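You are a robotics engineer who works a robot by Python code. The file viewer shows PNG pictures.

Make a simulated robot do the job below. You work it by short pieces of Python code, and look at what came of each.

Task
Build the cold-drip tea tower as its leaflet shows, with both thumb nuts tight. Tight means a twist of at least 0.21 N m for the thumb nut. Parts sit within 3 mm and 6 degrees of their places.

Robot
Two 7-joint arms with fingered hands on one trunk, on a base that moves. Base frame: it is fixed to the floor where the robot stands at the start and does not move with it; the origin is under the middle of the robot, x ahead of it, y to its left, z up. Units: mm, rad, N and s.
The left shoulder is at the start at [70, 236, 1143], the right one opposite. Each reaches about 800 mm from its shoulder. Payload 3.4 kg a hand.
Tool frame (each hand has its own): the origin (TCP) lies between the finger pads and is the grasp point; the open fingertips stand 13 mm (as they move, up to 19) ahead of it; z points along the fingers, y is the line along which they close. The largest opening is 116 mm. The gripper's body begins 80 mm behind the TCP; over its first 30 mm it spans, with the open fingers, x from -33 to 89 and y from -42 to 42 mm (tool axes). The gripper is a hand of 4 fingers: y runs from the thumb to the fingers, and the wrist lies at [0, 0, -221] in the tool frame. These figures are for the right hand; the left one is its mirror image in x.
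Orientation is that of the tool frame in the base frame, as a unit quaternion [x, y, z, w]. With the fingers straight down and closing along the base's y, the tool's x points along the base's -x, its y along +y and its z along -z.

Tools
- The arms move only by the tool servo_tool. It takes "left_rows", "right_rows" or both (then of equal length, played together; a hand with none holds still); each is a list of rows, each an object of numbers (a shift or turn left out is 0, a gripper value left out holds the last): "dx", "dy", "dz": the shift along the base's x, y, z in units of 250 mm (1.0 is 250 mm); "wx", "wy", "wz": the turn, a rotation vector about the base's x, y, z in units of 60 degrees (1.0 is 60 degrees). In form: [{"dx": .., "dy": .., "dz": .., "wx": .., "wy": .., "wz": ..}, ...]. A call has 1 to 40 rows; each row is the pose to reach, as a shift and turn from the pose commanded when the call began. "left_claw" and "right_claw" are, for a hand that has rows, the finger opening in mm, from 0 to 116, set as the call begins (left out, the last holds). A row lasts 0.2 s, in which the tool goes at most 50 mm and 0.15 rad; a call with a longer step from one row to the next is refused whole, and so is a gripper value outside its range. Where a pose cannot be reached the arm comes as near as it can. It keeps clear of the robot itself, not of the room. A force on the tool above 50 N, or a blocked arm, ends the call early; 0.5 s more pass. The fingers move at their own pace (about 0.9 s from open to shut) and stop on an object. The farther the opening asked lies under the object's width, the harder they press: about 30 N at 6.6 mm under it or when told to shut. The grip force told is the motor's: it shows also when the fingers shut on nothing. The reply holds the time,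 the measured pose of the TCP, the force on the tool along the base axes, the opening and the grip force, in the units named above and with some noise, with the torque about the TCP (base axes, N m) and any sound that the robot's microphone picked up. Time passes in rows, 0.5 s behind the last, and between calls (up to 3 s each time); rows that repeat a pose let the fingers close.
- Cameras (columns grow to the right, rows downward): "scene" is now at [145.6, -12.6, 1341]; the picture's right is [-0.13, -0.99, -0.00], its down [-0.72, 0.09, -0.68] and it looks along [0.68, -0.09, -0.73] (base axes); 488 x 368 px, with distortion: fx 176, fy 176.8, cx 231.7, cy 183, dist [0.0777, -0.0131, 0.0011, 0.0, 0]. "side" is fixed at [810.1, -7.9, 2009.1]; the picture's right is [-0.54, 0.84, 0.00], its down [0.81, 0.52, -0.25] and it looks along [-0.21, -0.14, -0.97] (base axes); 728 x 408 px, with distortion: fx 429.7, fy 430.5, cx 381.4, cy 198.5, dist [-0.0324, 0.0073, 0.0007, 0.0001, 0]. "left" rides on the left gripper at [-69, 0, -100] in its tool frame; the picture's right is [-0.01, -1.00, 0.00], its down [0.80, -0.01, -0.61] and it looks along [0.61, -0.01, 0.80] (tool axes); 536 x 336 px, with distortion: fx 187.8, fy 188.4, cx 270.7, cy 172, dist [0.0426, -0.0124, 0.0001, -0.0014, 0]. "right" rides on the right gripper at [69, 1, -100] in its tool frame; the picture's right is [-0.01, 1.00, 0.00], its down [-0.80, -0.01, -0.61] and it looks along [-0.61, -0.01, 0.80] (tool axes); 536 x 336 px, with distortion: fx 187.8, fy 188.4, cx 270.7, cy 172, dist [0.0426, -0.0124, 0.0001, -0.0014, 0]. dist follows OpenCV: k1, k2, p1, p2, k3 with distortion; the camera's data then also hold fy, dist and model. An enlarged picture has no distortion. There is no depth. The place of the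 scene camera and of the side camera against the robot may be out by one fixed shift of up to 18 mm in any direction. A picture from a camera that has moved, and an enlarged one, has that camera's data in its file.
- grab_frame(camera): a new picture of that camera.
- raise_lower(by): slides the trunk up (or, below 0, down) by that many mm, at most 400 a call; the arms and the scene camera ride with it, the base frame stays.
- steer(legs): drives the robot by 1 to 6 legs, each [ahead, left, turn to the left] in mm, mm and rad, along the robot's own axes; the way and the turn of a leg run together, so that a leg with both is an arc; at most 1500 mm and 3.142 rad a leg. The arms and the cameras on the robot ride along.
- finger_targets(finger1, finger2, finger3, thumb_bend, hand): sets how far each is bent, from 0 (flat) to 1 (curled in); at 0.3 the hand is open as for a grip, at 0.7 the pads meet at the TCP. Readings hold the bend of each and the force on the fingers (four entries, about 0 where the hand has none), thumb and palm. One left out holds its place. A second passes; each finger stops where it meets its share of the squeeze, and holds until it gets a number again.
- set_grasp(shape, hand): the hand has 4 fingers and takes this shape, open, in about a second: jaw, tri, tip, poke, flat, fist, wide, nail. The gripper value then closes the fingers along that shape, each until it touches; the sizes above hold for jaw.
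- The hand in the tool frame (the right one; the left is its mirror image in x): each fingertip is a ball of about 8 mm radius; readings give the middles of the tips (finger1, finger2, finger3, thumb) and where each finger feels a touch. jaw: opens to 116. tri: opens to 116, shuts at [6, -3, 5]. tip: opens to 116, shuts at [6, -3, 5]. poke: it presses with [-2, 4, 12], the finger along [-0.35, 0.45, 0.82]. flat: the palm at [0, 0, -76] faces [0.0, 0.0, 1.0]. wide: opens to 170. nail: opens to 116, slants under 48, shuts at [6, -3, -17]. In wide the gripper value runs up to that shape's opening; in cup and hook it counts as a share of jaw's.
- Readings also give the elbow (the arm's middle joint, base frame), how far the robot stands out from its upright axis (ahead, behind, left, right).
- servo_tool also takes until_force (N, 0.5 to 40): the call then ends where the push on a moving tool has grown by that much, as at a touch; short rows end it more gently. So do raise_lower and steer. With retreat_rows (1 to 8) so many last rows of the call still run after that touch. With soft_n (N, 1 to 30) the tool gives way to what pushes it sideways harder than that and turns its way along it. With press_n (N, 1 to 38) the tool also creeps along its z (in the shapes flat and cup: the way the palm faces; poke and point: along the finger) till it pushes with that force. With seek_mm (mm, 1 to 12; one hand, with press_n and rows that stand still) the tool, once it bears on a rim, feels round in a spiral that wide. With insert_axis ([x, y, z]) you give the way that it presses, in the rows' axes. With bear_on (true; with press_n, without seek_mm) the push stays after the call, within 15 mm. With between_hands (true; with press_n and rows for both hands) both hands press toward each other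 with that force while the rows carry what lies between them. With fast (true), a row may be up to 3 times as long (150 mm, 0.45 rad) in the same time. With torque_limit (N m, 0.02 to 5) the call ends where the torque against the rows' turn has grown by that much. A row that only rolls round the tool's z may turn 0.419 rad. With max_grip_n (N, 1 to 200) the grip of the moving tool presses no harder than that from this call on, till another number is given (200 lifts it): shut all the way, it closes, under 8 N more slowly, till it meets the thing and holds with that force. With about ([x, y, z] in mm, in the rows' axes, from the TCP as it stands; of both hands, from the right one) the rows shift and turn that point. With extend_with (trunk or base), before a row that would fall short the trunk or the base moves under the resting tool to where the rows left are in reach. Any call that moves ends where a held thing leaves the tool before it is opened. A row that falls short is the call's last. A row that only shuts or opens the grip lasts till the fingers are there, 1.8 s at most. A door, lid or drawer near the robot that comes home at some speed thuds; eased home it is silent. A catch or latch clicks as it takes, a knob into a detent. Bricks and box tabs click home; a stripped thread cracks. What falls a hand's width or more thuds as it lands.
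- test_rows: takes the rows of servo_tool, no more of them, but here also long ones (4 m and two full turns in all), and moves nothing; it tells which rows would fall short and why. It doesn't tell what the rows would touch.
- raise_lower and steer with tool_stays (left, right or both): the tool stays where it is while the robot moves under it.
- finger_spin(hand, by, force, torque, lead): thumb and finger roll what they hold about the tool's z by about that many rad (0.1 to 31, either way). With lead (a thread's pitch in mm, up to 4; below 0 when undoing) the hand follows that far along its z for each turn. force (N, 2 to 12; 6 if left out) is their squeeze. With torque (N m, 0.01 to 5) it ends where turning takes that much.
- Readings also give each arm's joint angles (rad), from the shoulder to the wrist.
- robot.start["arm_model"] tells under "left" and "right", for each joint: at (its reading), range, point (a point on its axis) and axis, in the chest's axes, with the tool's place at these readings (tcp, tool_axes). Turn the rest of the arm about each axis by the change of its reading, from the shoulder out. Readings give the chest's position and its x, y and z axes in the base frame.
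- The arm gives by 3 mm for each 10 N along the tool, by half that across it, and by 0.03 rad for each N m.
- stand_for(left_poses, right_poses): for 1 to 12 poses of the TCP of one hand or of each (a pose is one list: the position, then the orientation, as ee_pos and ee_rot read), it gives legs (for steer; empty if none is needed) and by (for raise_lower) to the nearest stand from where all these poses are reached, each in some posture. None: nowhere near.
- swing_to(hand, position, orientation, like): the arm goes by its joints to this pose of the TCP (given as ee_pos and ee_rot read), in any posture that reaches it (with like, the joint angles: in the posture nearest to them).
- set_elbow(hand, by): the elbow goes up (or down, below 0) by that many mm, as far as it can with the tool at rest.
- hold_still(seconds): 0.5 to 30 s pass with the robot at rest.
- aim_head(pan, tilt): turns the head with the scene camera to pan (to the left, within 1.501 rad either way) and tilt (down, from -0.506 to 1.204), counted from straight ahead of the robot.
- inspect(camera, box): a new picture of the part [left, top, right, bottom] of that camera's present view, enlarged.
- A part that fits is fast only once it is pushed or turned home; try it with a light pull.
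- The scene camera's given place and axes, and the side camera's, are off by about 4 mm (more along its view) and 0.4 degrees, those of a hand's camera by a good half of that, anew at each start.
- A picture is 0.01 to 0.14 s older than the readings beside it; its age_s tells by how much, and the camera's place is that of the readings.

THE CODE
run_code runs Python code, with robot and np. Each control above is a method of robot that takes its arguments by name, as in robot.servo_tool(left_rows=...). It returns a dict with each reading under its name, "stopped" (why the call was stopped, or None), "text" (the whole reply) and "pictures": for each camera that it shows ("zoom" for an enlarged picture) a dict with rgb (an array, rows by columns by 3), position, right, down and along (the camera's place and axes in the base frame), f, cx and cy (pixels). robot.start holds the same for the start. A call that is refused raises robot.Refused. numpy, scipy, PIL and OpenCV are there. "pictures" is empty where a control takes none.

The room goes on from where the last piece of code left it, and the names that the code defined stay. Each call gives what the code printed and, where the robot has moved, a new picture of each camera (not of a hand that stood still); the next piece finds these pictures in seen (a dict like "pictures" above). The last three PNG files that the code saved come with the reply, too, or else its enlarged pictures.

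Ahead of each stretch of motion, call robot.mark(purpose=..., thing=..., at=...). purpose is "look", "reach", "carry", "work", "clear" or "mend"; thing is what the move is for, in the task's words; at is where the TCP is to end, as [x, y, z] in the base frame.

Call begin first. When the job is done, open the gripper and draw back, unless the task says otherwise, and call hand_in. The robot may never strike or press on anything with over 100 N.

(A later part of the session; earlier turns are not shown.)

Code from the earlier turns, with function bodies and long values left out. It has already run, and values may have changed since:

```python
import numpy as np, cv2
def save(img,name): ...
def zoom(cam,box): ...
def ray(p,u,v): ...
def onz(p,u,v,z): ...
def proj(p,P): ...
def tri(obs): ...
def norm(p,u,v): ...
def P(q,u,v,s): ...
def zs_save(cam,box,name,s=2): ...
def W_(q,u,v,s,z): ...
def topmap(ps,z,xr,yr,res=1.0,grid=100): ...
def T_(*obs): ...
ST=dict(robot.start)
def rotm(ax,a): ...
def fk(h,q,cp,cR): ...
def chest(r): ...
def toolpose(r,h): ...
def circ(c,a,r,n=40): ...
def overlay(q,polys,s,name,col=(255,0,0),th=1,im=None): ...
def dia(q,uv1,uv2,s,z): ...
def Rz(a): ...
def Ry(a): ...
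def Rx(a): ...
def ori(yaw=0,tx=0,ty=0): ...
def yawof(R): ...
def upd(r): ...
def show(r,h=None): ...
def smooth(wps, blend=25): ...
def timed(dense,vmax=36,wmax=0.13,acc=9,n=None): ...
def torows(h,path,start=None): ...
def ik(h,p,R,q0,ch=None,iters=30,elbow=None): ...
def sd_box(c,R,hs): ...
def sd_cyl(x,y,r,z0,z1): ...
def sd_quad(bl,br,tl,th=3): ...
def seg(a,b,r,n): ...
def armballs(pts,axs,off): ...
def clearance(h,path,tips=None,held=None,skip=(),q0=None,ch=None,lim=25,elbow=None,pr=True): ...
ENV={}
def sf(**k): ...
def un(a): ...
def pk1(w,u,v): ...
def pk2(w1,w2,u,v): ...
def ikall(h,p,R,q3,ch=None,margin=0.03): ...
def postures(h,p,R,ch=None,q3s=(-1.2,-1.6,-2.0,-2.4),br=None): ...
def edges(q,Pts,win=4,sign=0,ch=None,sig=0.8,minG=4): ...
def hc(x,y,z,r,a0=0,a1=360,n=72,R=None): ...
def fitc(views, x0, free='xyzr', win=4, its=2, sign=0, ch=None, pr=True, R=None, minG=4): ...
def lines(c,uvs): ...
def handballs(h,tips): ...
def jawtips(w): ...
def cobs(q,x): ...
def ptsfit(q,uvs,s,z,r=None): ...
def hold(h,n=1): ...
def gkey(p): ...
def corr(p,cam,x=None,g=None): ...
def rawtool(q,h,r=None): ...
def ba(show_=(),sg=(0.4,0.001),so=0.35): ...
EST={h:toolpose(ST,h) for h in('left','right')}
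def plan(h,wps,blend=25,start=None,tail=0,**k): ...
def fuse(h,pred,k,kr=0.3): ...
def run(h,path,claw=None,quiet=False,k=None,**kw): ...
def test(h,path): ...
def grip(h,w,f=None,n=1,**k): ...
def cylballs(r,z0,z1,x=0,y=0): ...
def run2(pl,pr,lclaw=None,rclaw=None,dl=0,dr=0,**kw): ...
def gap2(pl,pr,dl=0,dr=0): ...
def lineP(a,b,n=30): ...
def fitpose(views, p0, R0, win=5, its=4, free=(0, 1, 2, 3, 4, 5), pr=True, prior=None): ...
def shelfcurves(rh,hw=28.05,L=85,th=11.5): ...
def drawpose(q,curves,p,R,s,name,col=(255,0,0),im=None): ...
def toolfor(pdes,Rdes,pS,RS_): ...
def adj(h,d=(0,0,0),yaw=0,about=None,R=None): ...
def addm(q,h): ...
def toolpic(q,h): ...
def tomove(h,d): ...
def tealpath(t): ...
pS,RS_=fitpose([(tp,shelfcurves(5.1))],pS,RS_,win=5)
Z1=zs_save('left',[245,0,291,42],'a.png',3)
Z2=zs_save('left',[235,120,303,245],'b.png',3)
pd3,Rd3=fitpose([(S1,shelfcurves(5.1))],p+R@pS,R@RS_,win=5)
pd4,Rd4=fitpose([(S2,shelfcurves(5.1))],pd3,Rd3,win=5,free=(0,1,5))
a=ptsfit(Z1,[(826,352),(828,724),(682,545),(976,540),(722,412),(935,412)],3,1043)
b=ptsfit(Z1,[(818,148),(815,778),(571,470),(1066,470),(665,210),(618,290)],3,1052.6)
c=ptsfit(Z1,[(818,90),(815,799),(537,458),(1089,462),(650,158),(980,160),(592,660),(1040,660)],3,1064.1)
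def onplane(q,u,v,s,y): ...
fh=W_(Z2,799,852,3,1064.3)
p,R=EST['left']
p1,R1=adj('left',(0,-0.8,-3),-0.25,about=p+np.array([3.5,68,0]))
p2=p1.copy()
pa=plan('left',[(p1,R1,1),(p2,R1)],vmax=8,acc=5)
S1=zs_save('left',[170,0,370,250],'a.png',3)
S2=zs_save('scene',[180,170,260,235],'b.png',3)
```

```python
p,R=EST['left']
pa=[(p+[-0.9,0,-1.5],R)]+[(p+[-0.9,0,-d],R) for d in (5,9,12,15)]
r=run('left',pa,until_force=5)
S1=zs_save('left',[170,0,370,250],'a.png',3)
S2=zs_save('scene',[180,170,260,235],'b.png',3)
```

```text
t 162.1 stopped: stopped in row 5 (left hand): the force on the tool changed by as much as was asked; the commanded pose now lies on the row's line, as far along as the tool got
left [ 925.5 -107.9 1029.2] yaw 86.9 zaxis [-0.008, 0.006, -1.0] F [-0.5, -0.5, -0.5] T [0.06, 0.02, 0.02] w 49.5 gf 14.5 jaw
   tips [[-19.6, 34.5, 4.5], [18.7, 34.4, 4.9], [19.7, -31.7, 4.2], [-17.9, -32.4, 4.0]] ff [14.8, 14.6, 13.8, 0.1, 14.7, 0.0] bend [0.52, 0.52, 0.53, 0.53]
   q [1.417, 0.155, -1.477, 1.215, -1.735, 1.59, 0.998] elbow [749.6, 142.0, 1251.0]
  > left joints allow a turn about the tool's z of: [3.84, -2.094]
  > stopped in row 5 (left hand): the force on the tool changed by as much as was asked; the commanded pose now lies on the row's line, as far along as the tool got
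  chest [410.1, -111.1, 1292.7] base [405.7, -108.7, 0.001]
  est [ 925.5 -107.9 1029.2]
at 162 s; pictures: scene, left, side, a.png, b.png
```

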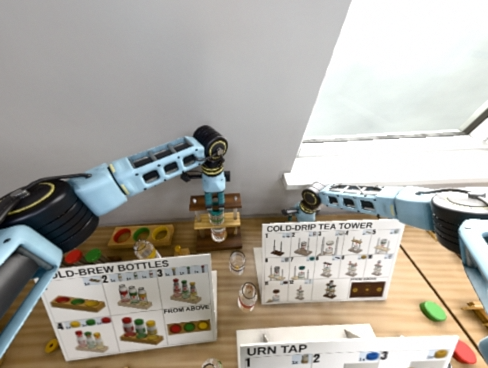

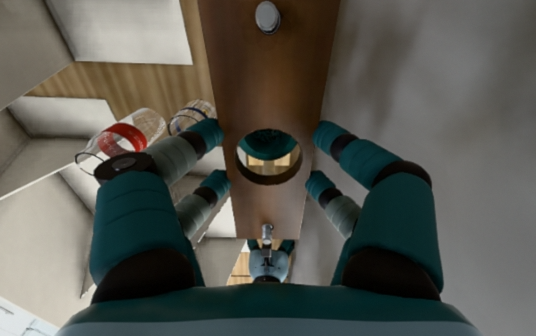

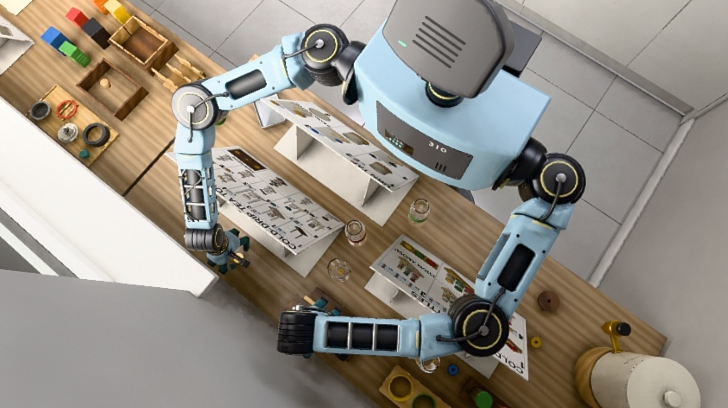

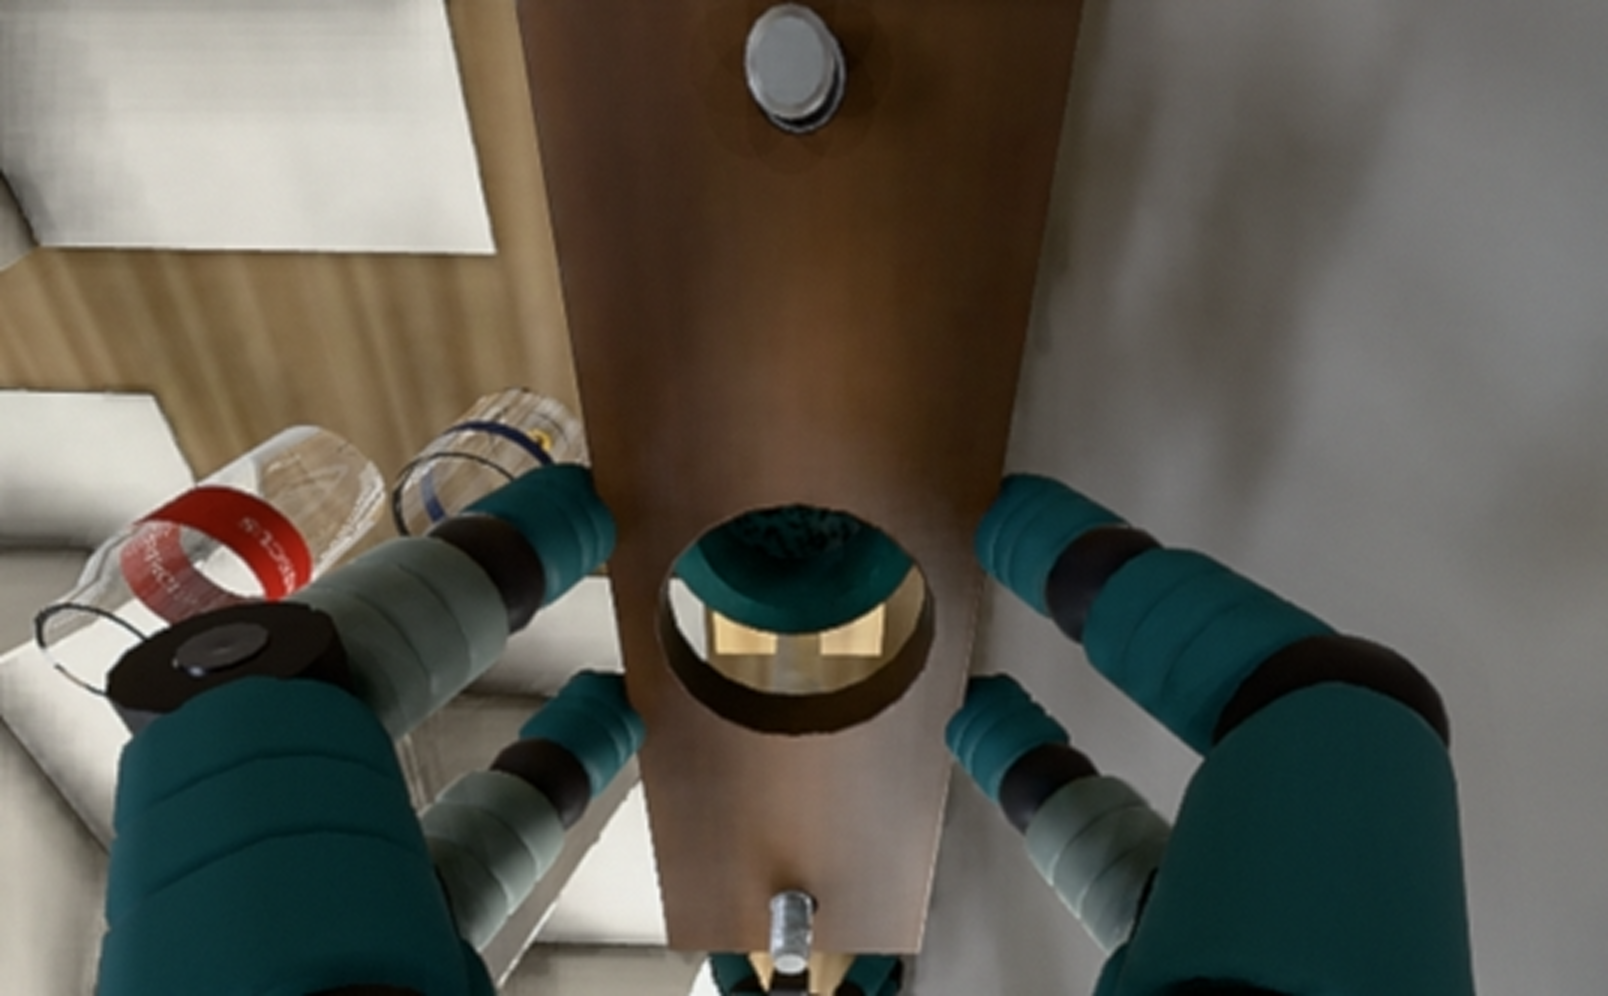

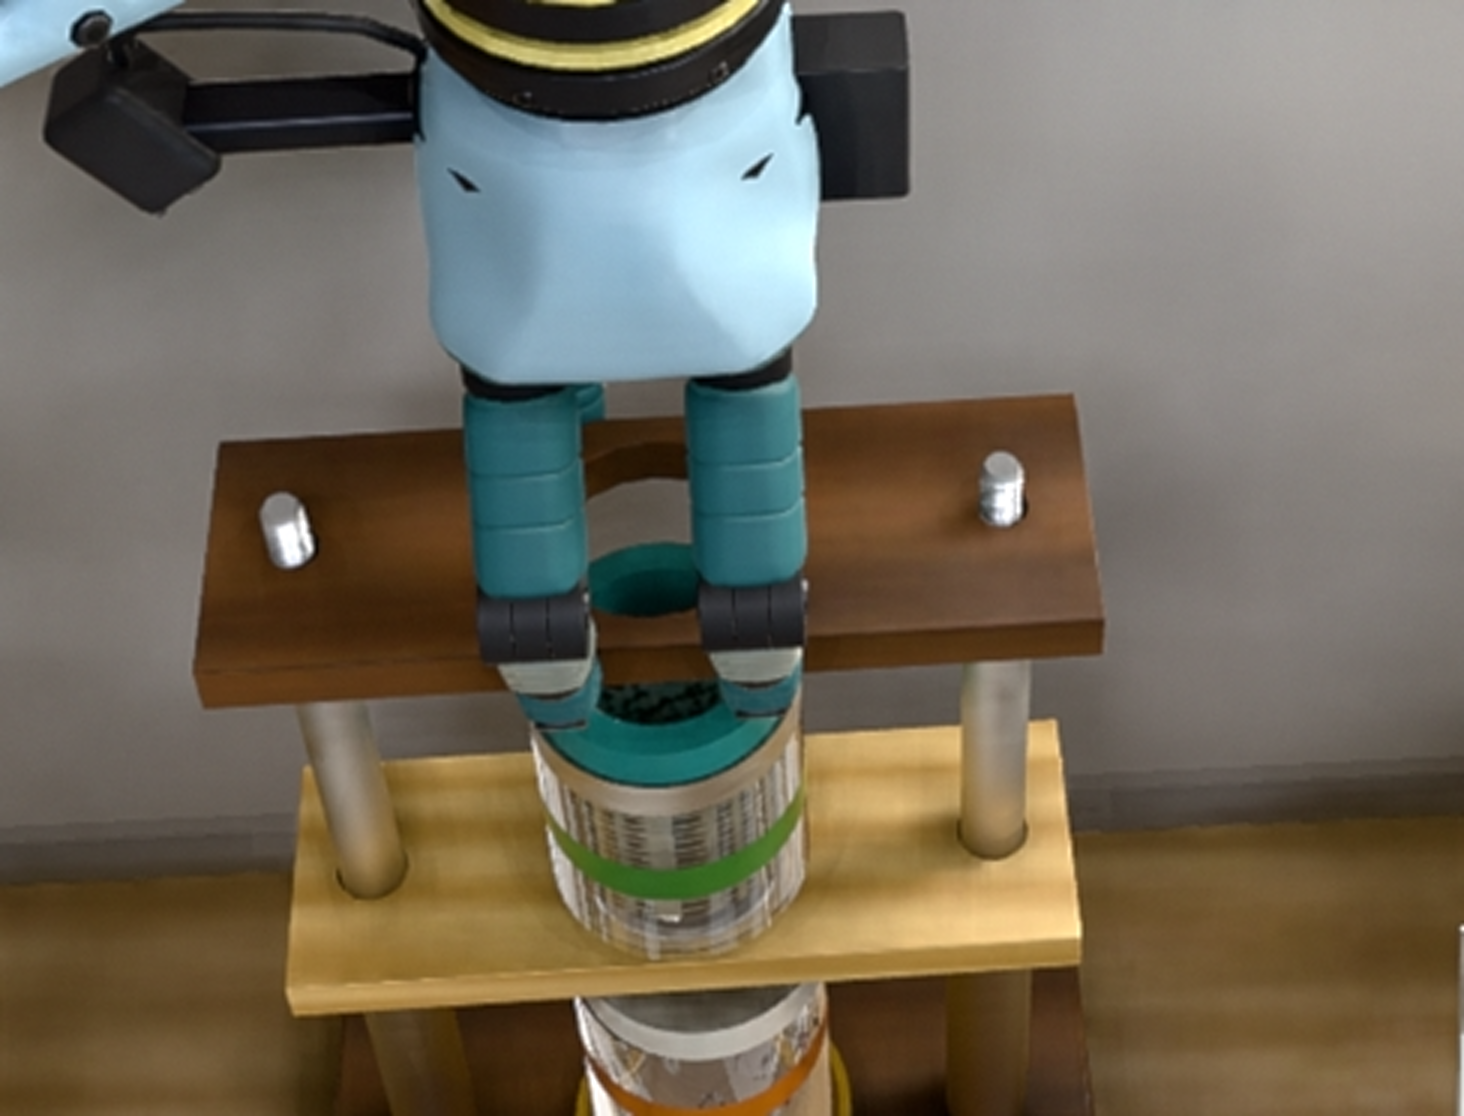

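```python
N1=zs_save('right',[250,103,298,151],'a.png',3)
N2=zs_save('side',[222,243,254,273],'b.png',2)
n1=fitc([(N1,[(0,360)])],[918.6,-438,775,4.2],'xyr',win=25,its=3)
n2=fitc([(N1,[(0,360)])],[*n1[:3],14.3],'xyr',win=8,its=3)
overlay(N1,[hc(*n1),hc(*n2),hc(n2[0],n2[1],765,n2[3],20,160)],3,'a.png')
print(toolpose(ST,'right')[0])
```

```text
circle [919.15, -437.92, 775.0, 4.38] med res 0.04 n 90
circle [919.15, -437.91, 775.0, 14.07] med res 0.13 n 90
[ 913.4 -438.   823.2]
at 162 s; pictures: b.png, a.png
```

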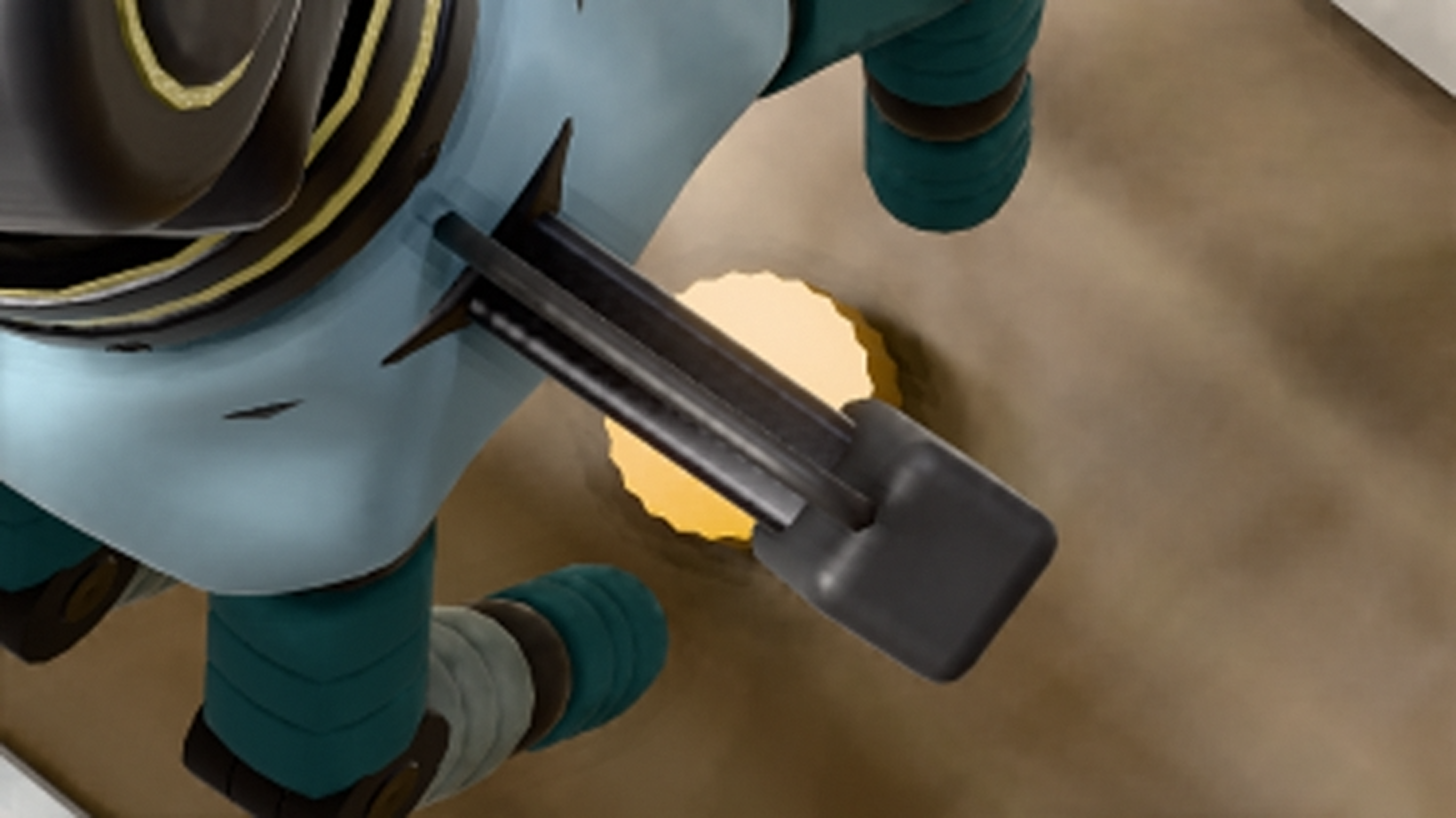

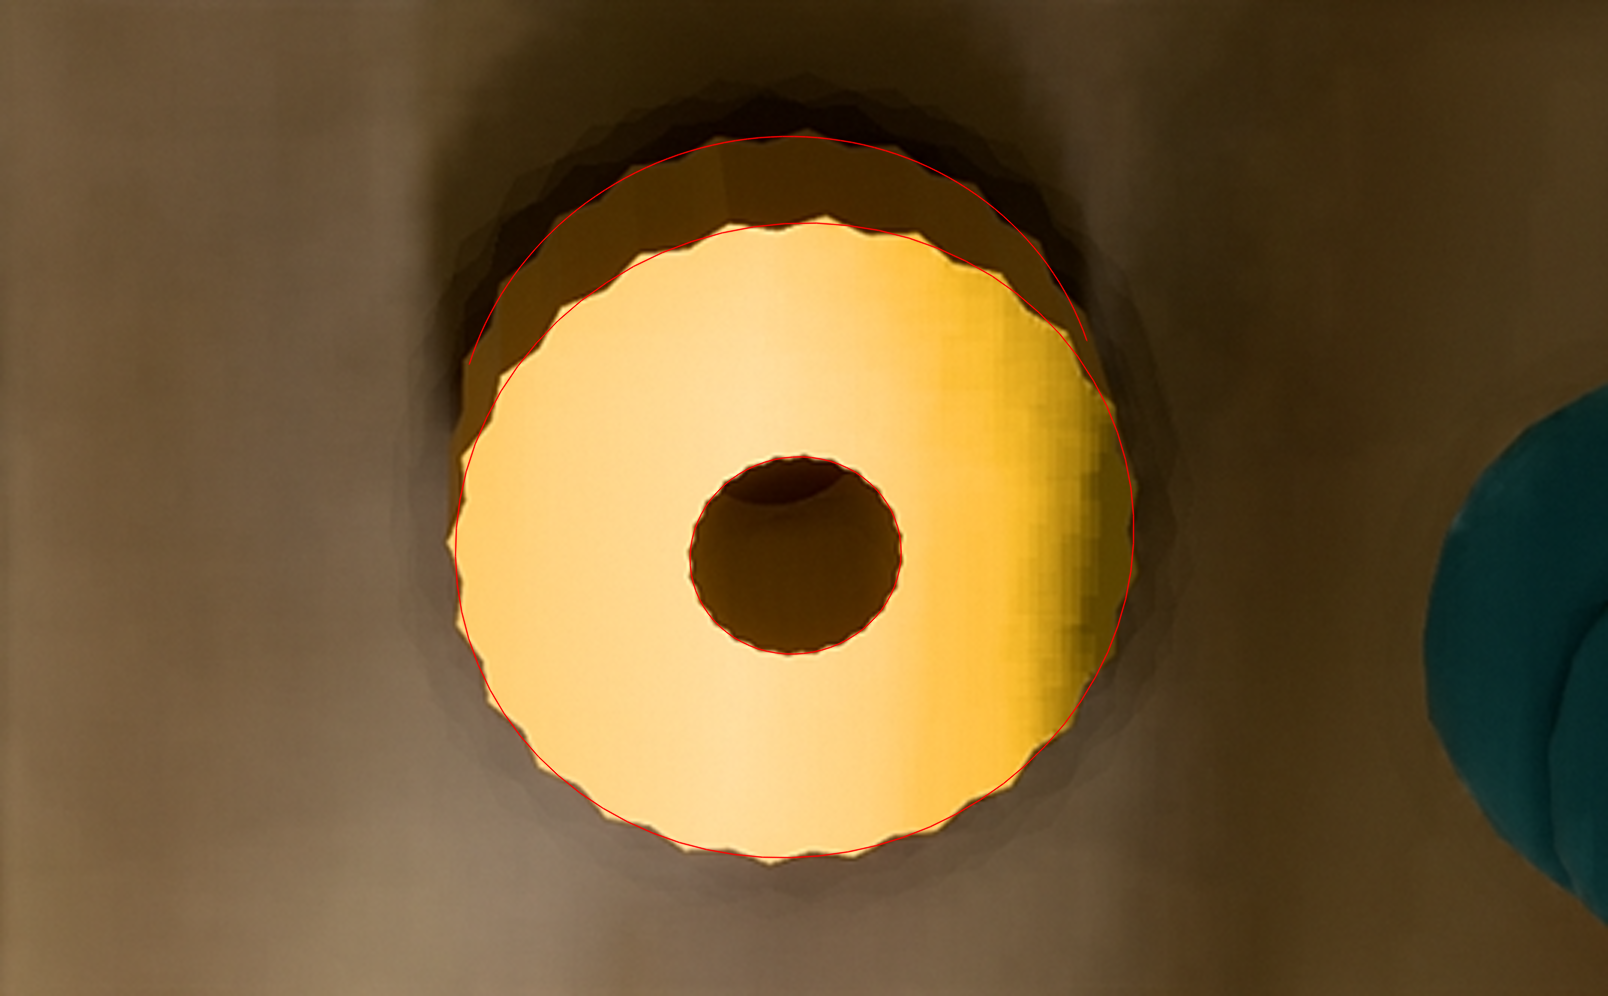

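```python
A=zs_save('side',[165,200,265,300],'a.png',2)
B=zs_save('scene',[275,165,345,225],'b.png',3)
q=np.array(ST['right_joint angles']);pp,RR,pts,axs=fk('right',q,*chest(ST));print(pp,pts[5],axs[5])
w=pts[5];a=axs[5];u=un(np.cross(a,[0,0,1]));v=np.cross(a,u)
circ=[np.array([w+a*k+35*(np.cos(t)*u+np.sin(t)*v) for t in np.linspace(0,6.283,40)]) for k in(-37,37)]
sl=[lineP([963.2,-369,z],[953,-537,z]) for z in(1000,1030)]
overlay(A,circ+sl,2,'a.png');overlay(B,circ+sl,3,'b.png')
for t in (3,4,5):
    Rg=ori(-90,0,-t);Q,_=clearance('right',plan('right',[(np.array([918.7,-438,777.5]),Rg)]),tips=jawtips(24))
```

```text
[ 911.3 -439.7  825.8] [ 898.1 -439.6 1046.9] [ 0.5 -0.9  0. ]
rows 5 ik err 0.0 q end [1.2, 0.69, -2.01, 1.04, 1.62, -0.8, 0.41] elbow [ 684.8 -499.7 1197.9]
   [(-1.3, 'fingers', 'table', 4), (2.4, 'fingers', 'nutR', 4), (4.7, 'wrist', 'sill', 3), (11.4, 'forearm', 'leafT', 4), (19.2, 'neck', 'sill', 1)]
rows 5 ik err 0.0 q end [1.2, 0.7, -2.01, 1.07, 1.6, -0.78, 0.44] elbow [ 683.3 -502.6 1199.3]
   [(-1.7, 'fingers', 'table', 4), (2.3, 'fingers', 'nutR', 4), (7.9, 'wrist', 'sill', 3), (9.3, 'forearm', 'leafT', 4), (20.3, 'neck', 'sill', 1)]
rows 5 ik err 0.0 q end [1.21, 0.71, -2.02, 1.09, 1.57, -0.76, 0.46] elbow [ 681.7 -505.4 1200.6]
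   [(-2.0, 'fingers', 'table', 4), (2.2, 'fingers', 'nutR', 4), (7.4, 'forearm', 'leafT', 4), (10.4, 'wrist', 'sill', 1), (20.9, 'neck', 'sill', 0)]
at 162 s; pictures: a.png, b.png
```

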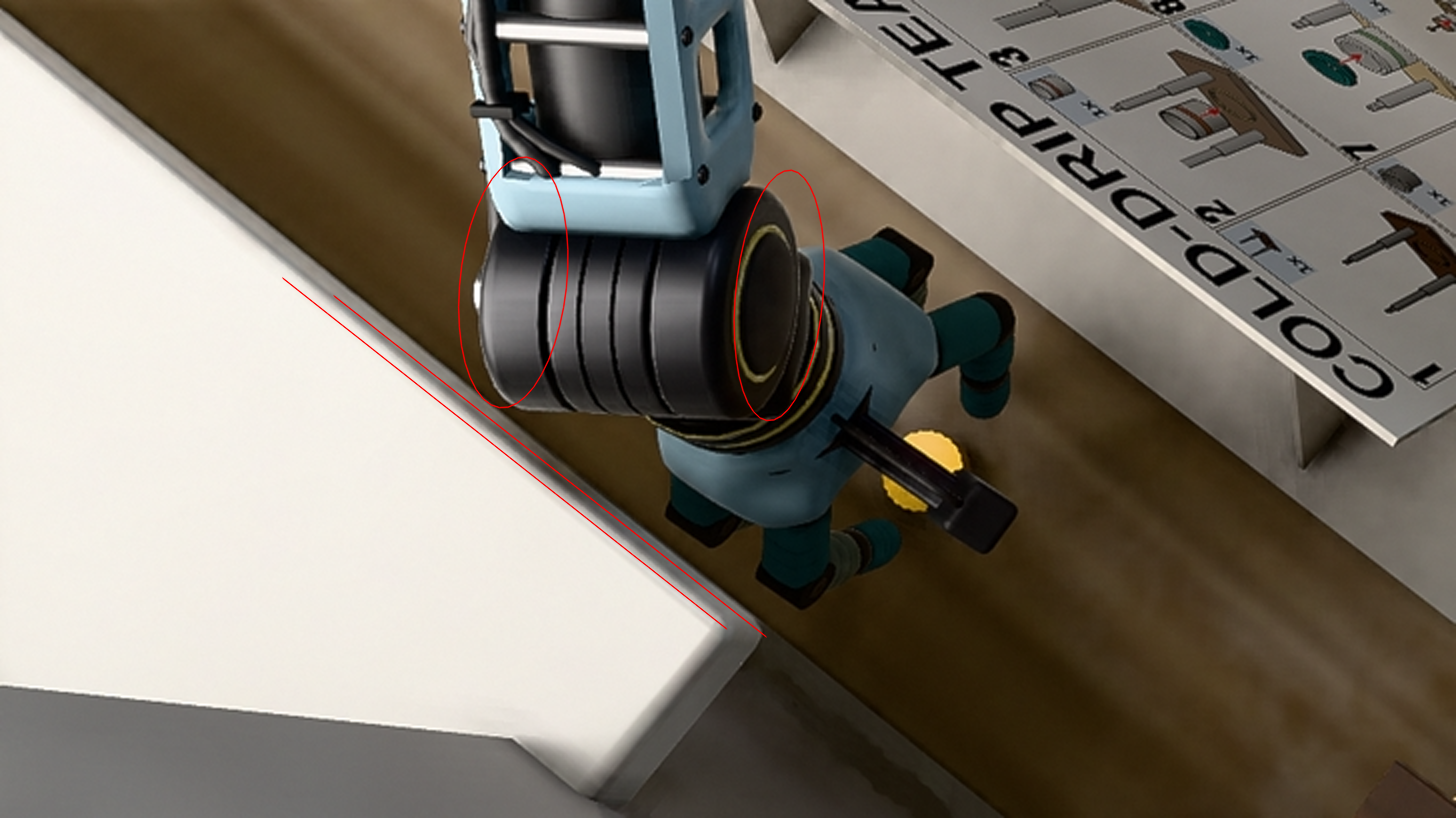

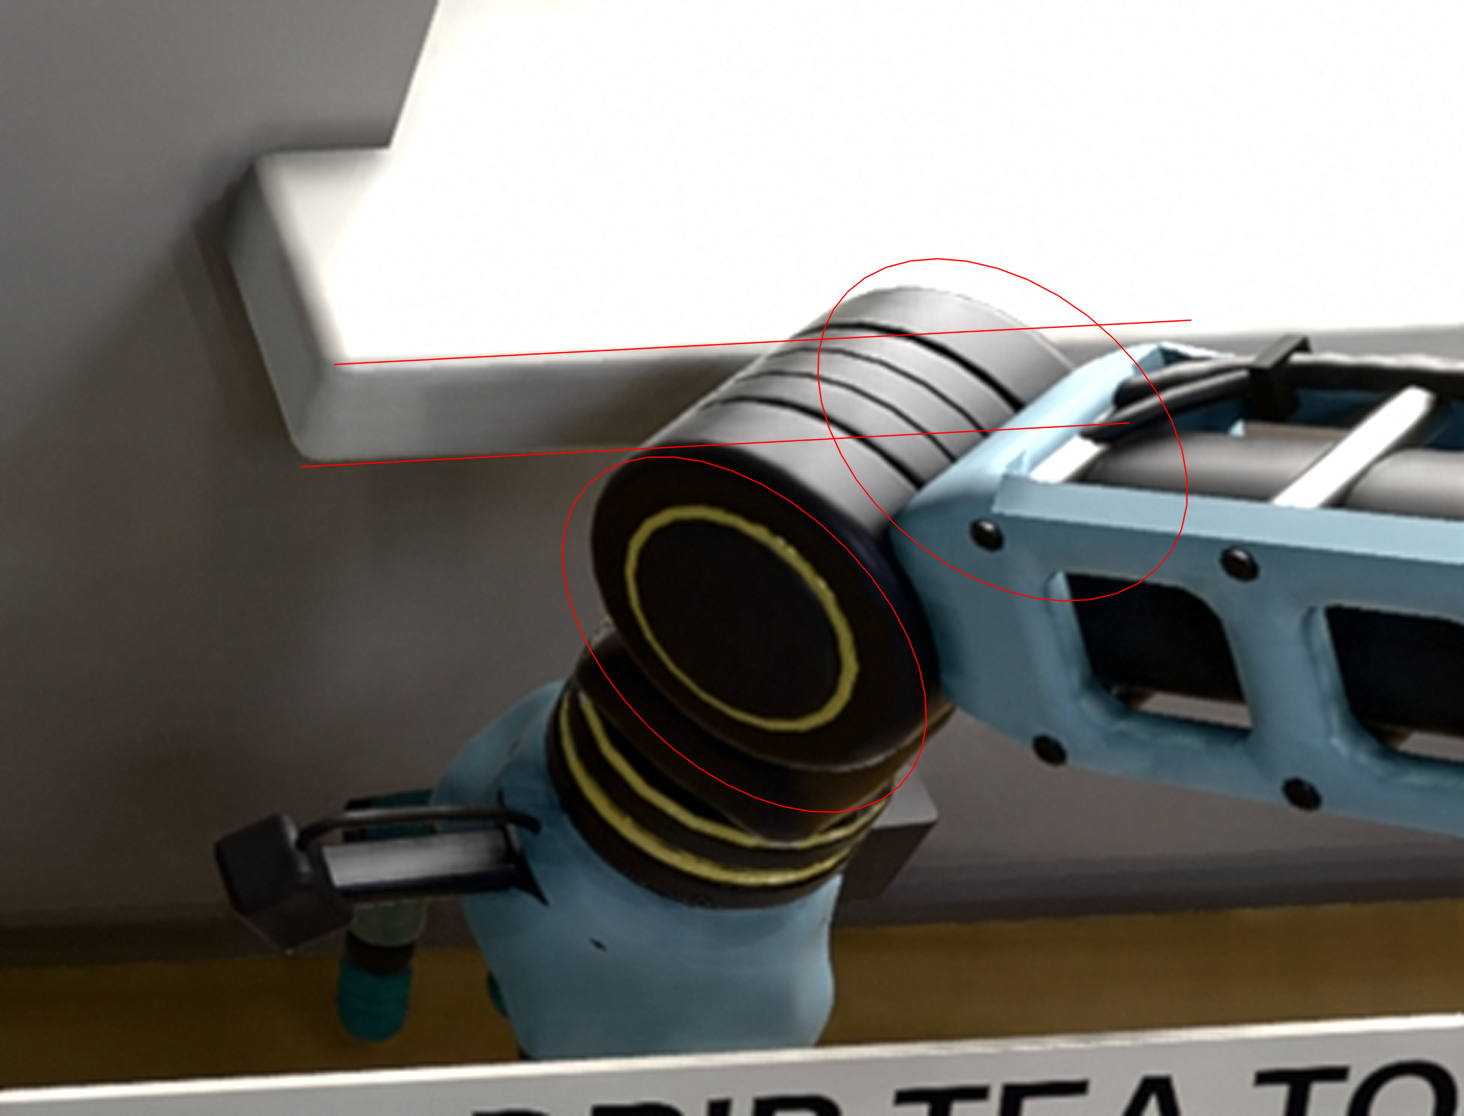

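```python
C=zs_save('side',[500,305,600,385],'a.png',2)
nl=fitc([(C,[(0,360)])],[665,395.5,775,14.1],'xyr',win=8,its=3)
overlay(C,[hc(*nl)],2,'a.png')
ENV['dark']=sd_box([924.4,-107.5,1022.5],Rz(87.08),[85,28,5.8])
g=np.array([nl[0],nl[1],778.])
def hclear(h,p,R,tips,skip=()):
    HB=handballs(h,tips);out=[]
    for k,v in HB.items():
        X=v[:,:3]@R.T+p
        for n,f in ENV.items():
            if n in skip: continue
            out.append((round(float((f(X)-v[:,3]).min()),1),k,n))
    return sorted(out)[:3]
for yaw in range(-30,181,15):
    print(yaw,hclear('left',g,ori(yaw),jawtips(26),skip=('table','nutL')))
```

```text
circle [664.51, 395.93, 775.0, 14.08] med res 0.11 n 90
-30 [(-4.4, 'fingers', 'leafB'), (10.4, 'palm', 'leafB'), (17.2, 'cam', 'leafB')]
-15 [(1.6, 'fingers', 'leafB'), (9.7, 'palm', 'leafB'), (19.6, 'fingers', 'footB')]
0 [(0.1, 'fingers', 'leafB'), (14.8, 'palm', 'leafB'), (21.4, 'fingers', 'footB')]
15 [(-4.4, 'fingers', 'leafB'), (16.5, 'palm', 'leafB'), (18.3, 'fingers', 'footB')]
30 [(-0.0, 'fingers', 'leafB'), (14.7, 'palm', 'leafB'), (16.9, 'fingers', 'footB')]
45 [(6.3, 'fingers', 'leafB'), (9.6, 'palm', 'leafB'), (17.1, 'fingers', 'footB')]
60 [(10.5, 'palm', 'leafB'), (13.3, 'fingers', 'leafB'), (18.9, 'fingers', 'footB')]
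75 [(16.4, 'palm', 'leafB'), (20.4, 'fingers', 'leafB'), (22.4, 'fingers', 'footB')]
90 [(12.9, 'stub', 'leafB'), (23.4, 'palm', 'leafB'), (24.8, 'fingers', 'footB')]
105 [(6.7, 'stub', 'leafB'), (17.4, 'fingers', 'leafB'), (20.5, 'fingers', 'footB')]
120 [(7.3, 'stub', 'leafB'), (9.1, 'fingers', 'leafB'), (17.8, 'fingers', 'footB')]
135 [(-0.1, 'fingers', 'leafB'), (11.8, 'stub', 'leafB'), (16.4, 'palm', 'leafB')]
150 [(-4.4, 'fingers', 'leafB'), (10.4, 'palm', 'leafB'), (17.3, 'fingers', 'footB')]
165 [(1.6, 'fingers', 'leafB'), (9.7, 'palm', 'leafB'), (19.6, 'fingers', 'footB')]
180 [(0.1, 'fingers', 'leafB'), (14.8, 'palm', 'leafB'), (21.4, 'fingers', 'footB')]
at 162 s; pictures: a.png
```

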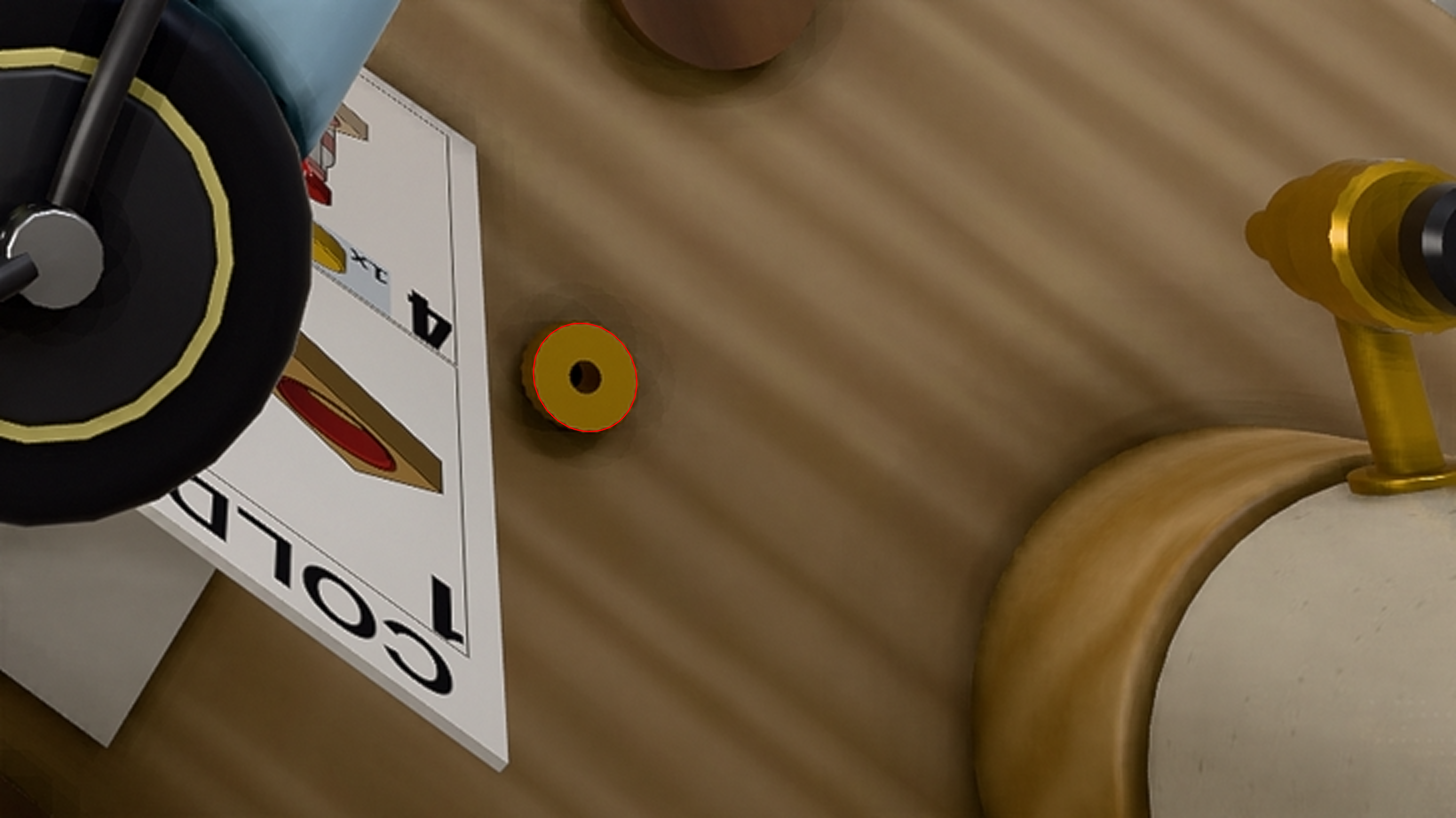

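```python
RL=ori(82)
p,R=EST['left']
pl_=plan('left',[(p+[0,0,62],R,35),(np.array([760,270,1085.]),RL,90),(np.array([664.5,408,1060.]),RL,45),(np.array([664.5,400,900.]),RL)],vmax=42)
Q,_=clearance('left',pl_,tips=jawtips(66),skip=('dark',));print(test('left',pl_))
pl2=plan('left',[(np.array([664.5,396,815.]),RL),(np.array([664.5,396,778.]),RL)],start=pl_[-1])
Q,_=clearance('left',pl2,tips=jawtips(26),q0=Q[-1])
pm,_R=toolpose(ST,'right');d=np.array([919.15,-437.9,775])-pm;print(d,EST['right'][0]+d)
```

```text
rows 23 ik err 0.0 q end [1.21, 1.88, -1.87, 1.94, -1.71, 0.93, -0.05] elbow [ 421.5  394.5 1305.6]
   []
every row is in reach
rows 7 ik err 0.0 q end [1.08, 1.51, -2.11, 1.62, -1.7, 0.55, 0.05] elbow [ 507.1  397.  1260.6]
   [(0.2, 'fingers', 'table', 6), (4.7, 'fingers', 'nutL', 6), (17.9, 'stub', 'leafB', 6), (19.9, 'palm', 'leafB', 5), (23.4, 'fingers', 'leafB', 3), (24.6, 'fingers', 'footB', 6)]
[  5.8   0.1 -48.2] [ 918.9 -438.9  774.5]
at 162 s; pictures: scene, side
```

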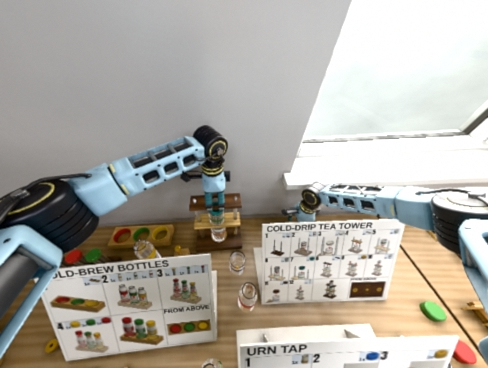

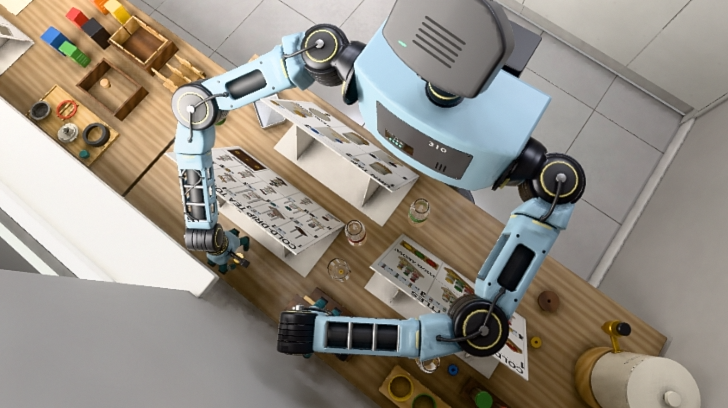

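```python
robot.mark(purpose='clear',thing='dark shelf',at=[925.,-108.,1090.])
r=grip('left',66)
p,R=EST['left']
pl_=plan('left',[(p+[0,0,62],R,35),(np.array([760,270,1085.]),RL,90),(np.array([664.5,408,1060.]),RL,45),(np.array([664.5,400,900.]),RL)],vmax=42)
Rn=ori(-90,0,-3.3)
pr_=plan('right',[(np.array([918.3,-438.7,783.]),Rn)],vmax=14,acc=5)
robot.mark(purpose='reach',thing='thumb nuts',at=[918.6,-438.,778.])
r=run2(pl_,pr_,rclaw=26,dr=len(pl_)-len(pr_)-2)
S1=zs_save('right',[215,90,325,200],'a.png',3)
S2=zs_save('scene',[180,170,260,235],'b.png',3)
n1=fitc([(S1,[(0,360)])],[919,-438,775,4.38],'xyr',win=14,its=3)
n2=fitc([(S1,[(0,360)])],[*n1[:3],14.07],'xyz',win=5,its=3)
p,R=toolpose(ST,'right');print(R.T@(n2[:3]-p))
```

```text
t 163.2 stopped: None
left [ 925.1 -107.9 1027.7] yaw 86.9 zaxis [-0.008, 0.006, -1.0] F [-1.0, -1.0, 0.4] T [-0.02, -0.01, 0.01] w 66.0 gf 0.1 jaw
   tips [[-18.9, 41.0, 5.8], [18.1, 40.3, 5.1], [19.4, -40.6, 5.0], [-17.9, -40.4, 5.1]] ff [0.0, 0.1, 0.0, 0.0, 0.1, 0.0] bend [0.47, 0.47, 0.47, 0.47]
   q [1.415, 0.157, -1.477, 1.22, -1.737, 1.588, 1.0] elbow [749.8, 141.8, 1253.0]
  > left joints allow a turn about the tool's z of: [3.84, -2.094]
  chest [410.3, -111.3, 1292.8] base [405.7, -108.7, 0.001]
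t 169.0 stopped: None
left [665.2 400.7 902.6] yaw 81.7 zaxis [0.001, -0.004, -1.0] F [-0.4, -0.1, -0.1] T [-0.01, -0.01, -0.02] w 66.1 gf 0.0 jaw
   tips [[-18.9, 41.0, 5.8], [18.1, 40.3, 5.1], [19.4, -40.6, 5.0], [-18.6, -41.1, 5.0]] ff [0.0, 0.1, 0.0, 0.0, 0.1, 0.0] bend [0.47, 0.47, 0.47, 0.47]
   q [1.168, 1.892, -1.822, 1.96, -1.705, 0.934, -0.045] elbow [417.1, 395.7, 1302.8]
right [ 918.1 -438.6  783.8] yaw -90.0 zaxis [0.058, 0.001, -0.998] F [0.1, -0.1, 0.0] T [0.03, -0.02, -0.03] w 26.7 gf 0.1 tip
   tips [[19.5, 20.5, 3.8], [-18.4, 20.9, 3.4], [-18.6, -21.1, 4.7], [18.3, -21.1, 5.3]] ff [0.0, 0.1, 0.0, 0.0, 0.1, 0.0] bend [0.61, 0.61, 0.61, 0.61]
   q [1.218, 0.723, -1.998, 1.1, 1.592, -0.81, 0.44] elbow [678.6, -503.6, 1200.6]
  > left joints allow a turn about the tool's z of: [2.967, -2.967]
  > right joints allow a turn about the tool's z of: [2.618, -3.316]
  chest [409.0, -107.3, 1289.6] base [405.7, -108.7, 0.001]
  est [664.6 400.1 900.4] [ 918.2 -438.6  783.4]
circle [918.88, -438.5, 775.0, 4.35] med res 0.02 n 90
circle [918.84, -437.96, 775.86, 14.07] med res 0.14 n 90
[0.6 0.3 8. ]
at 169 s; pictures: scene, right, left, side, a.png, b.png
```

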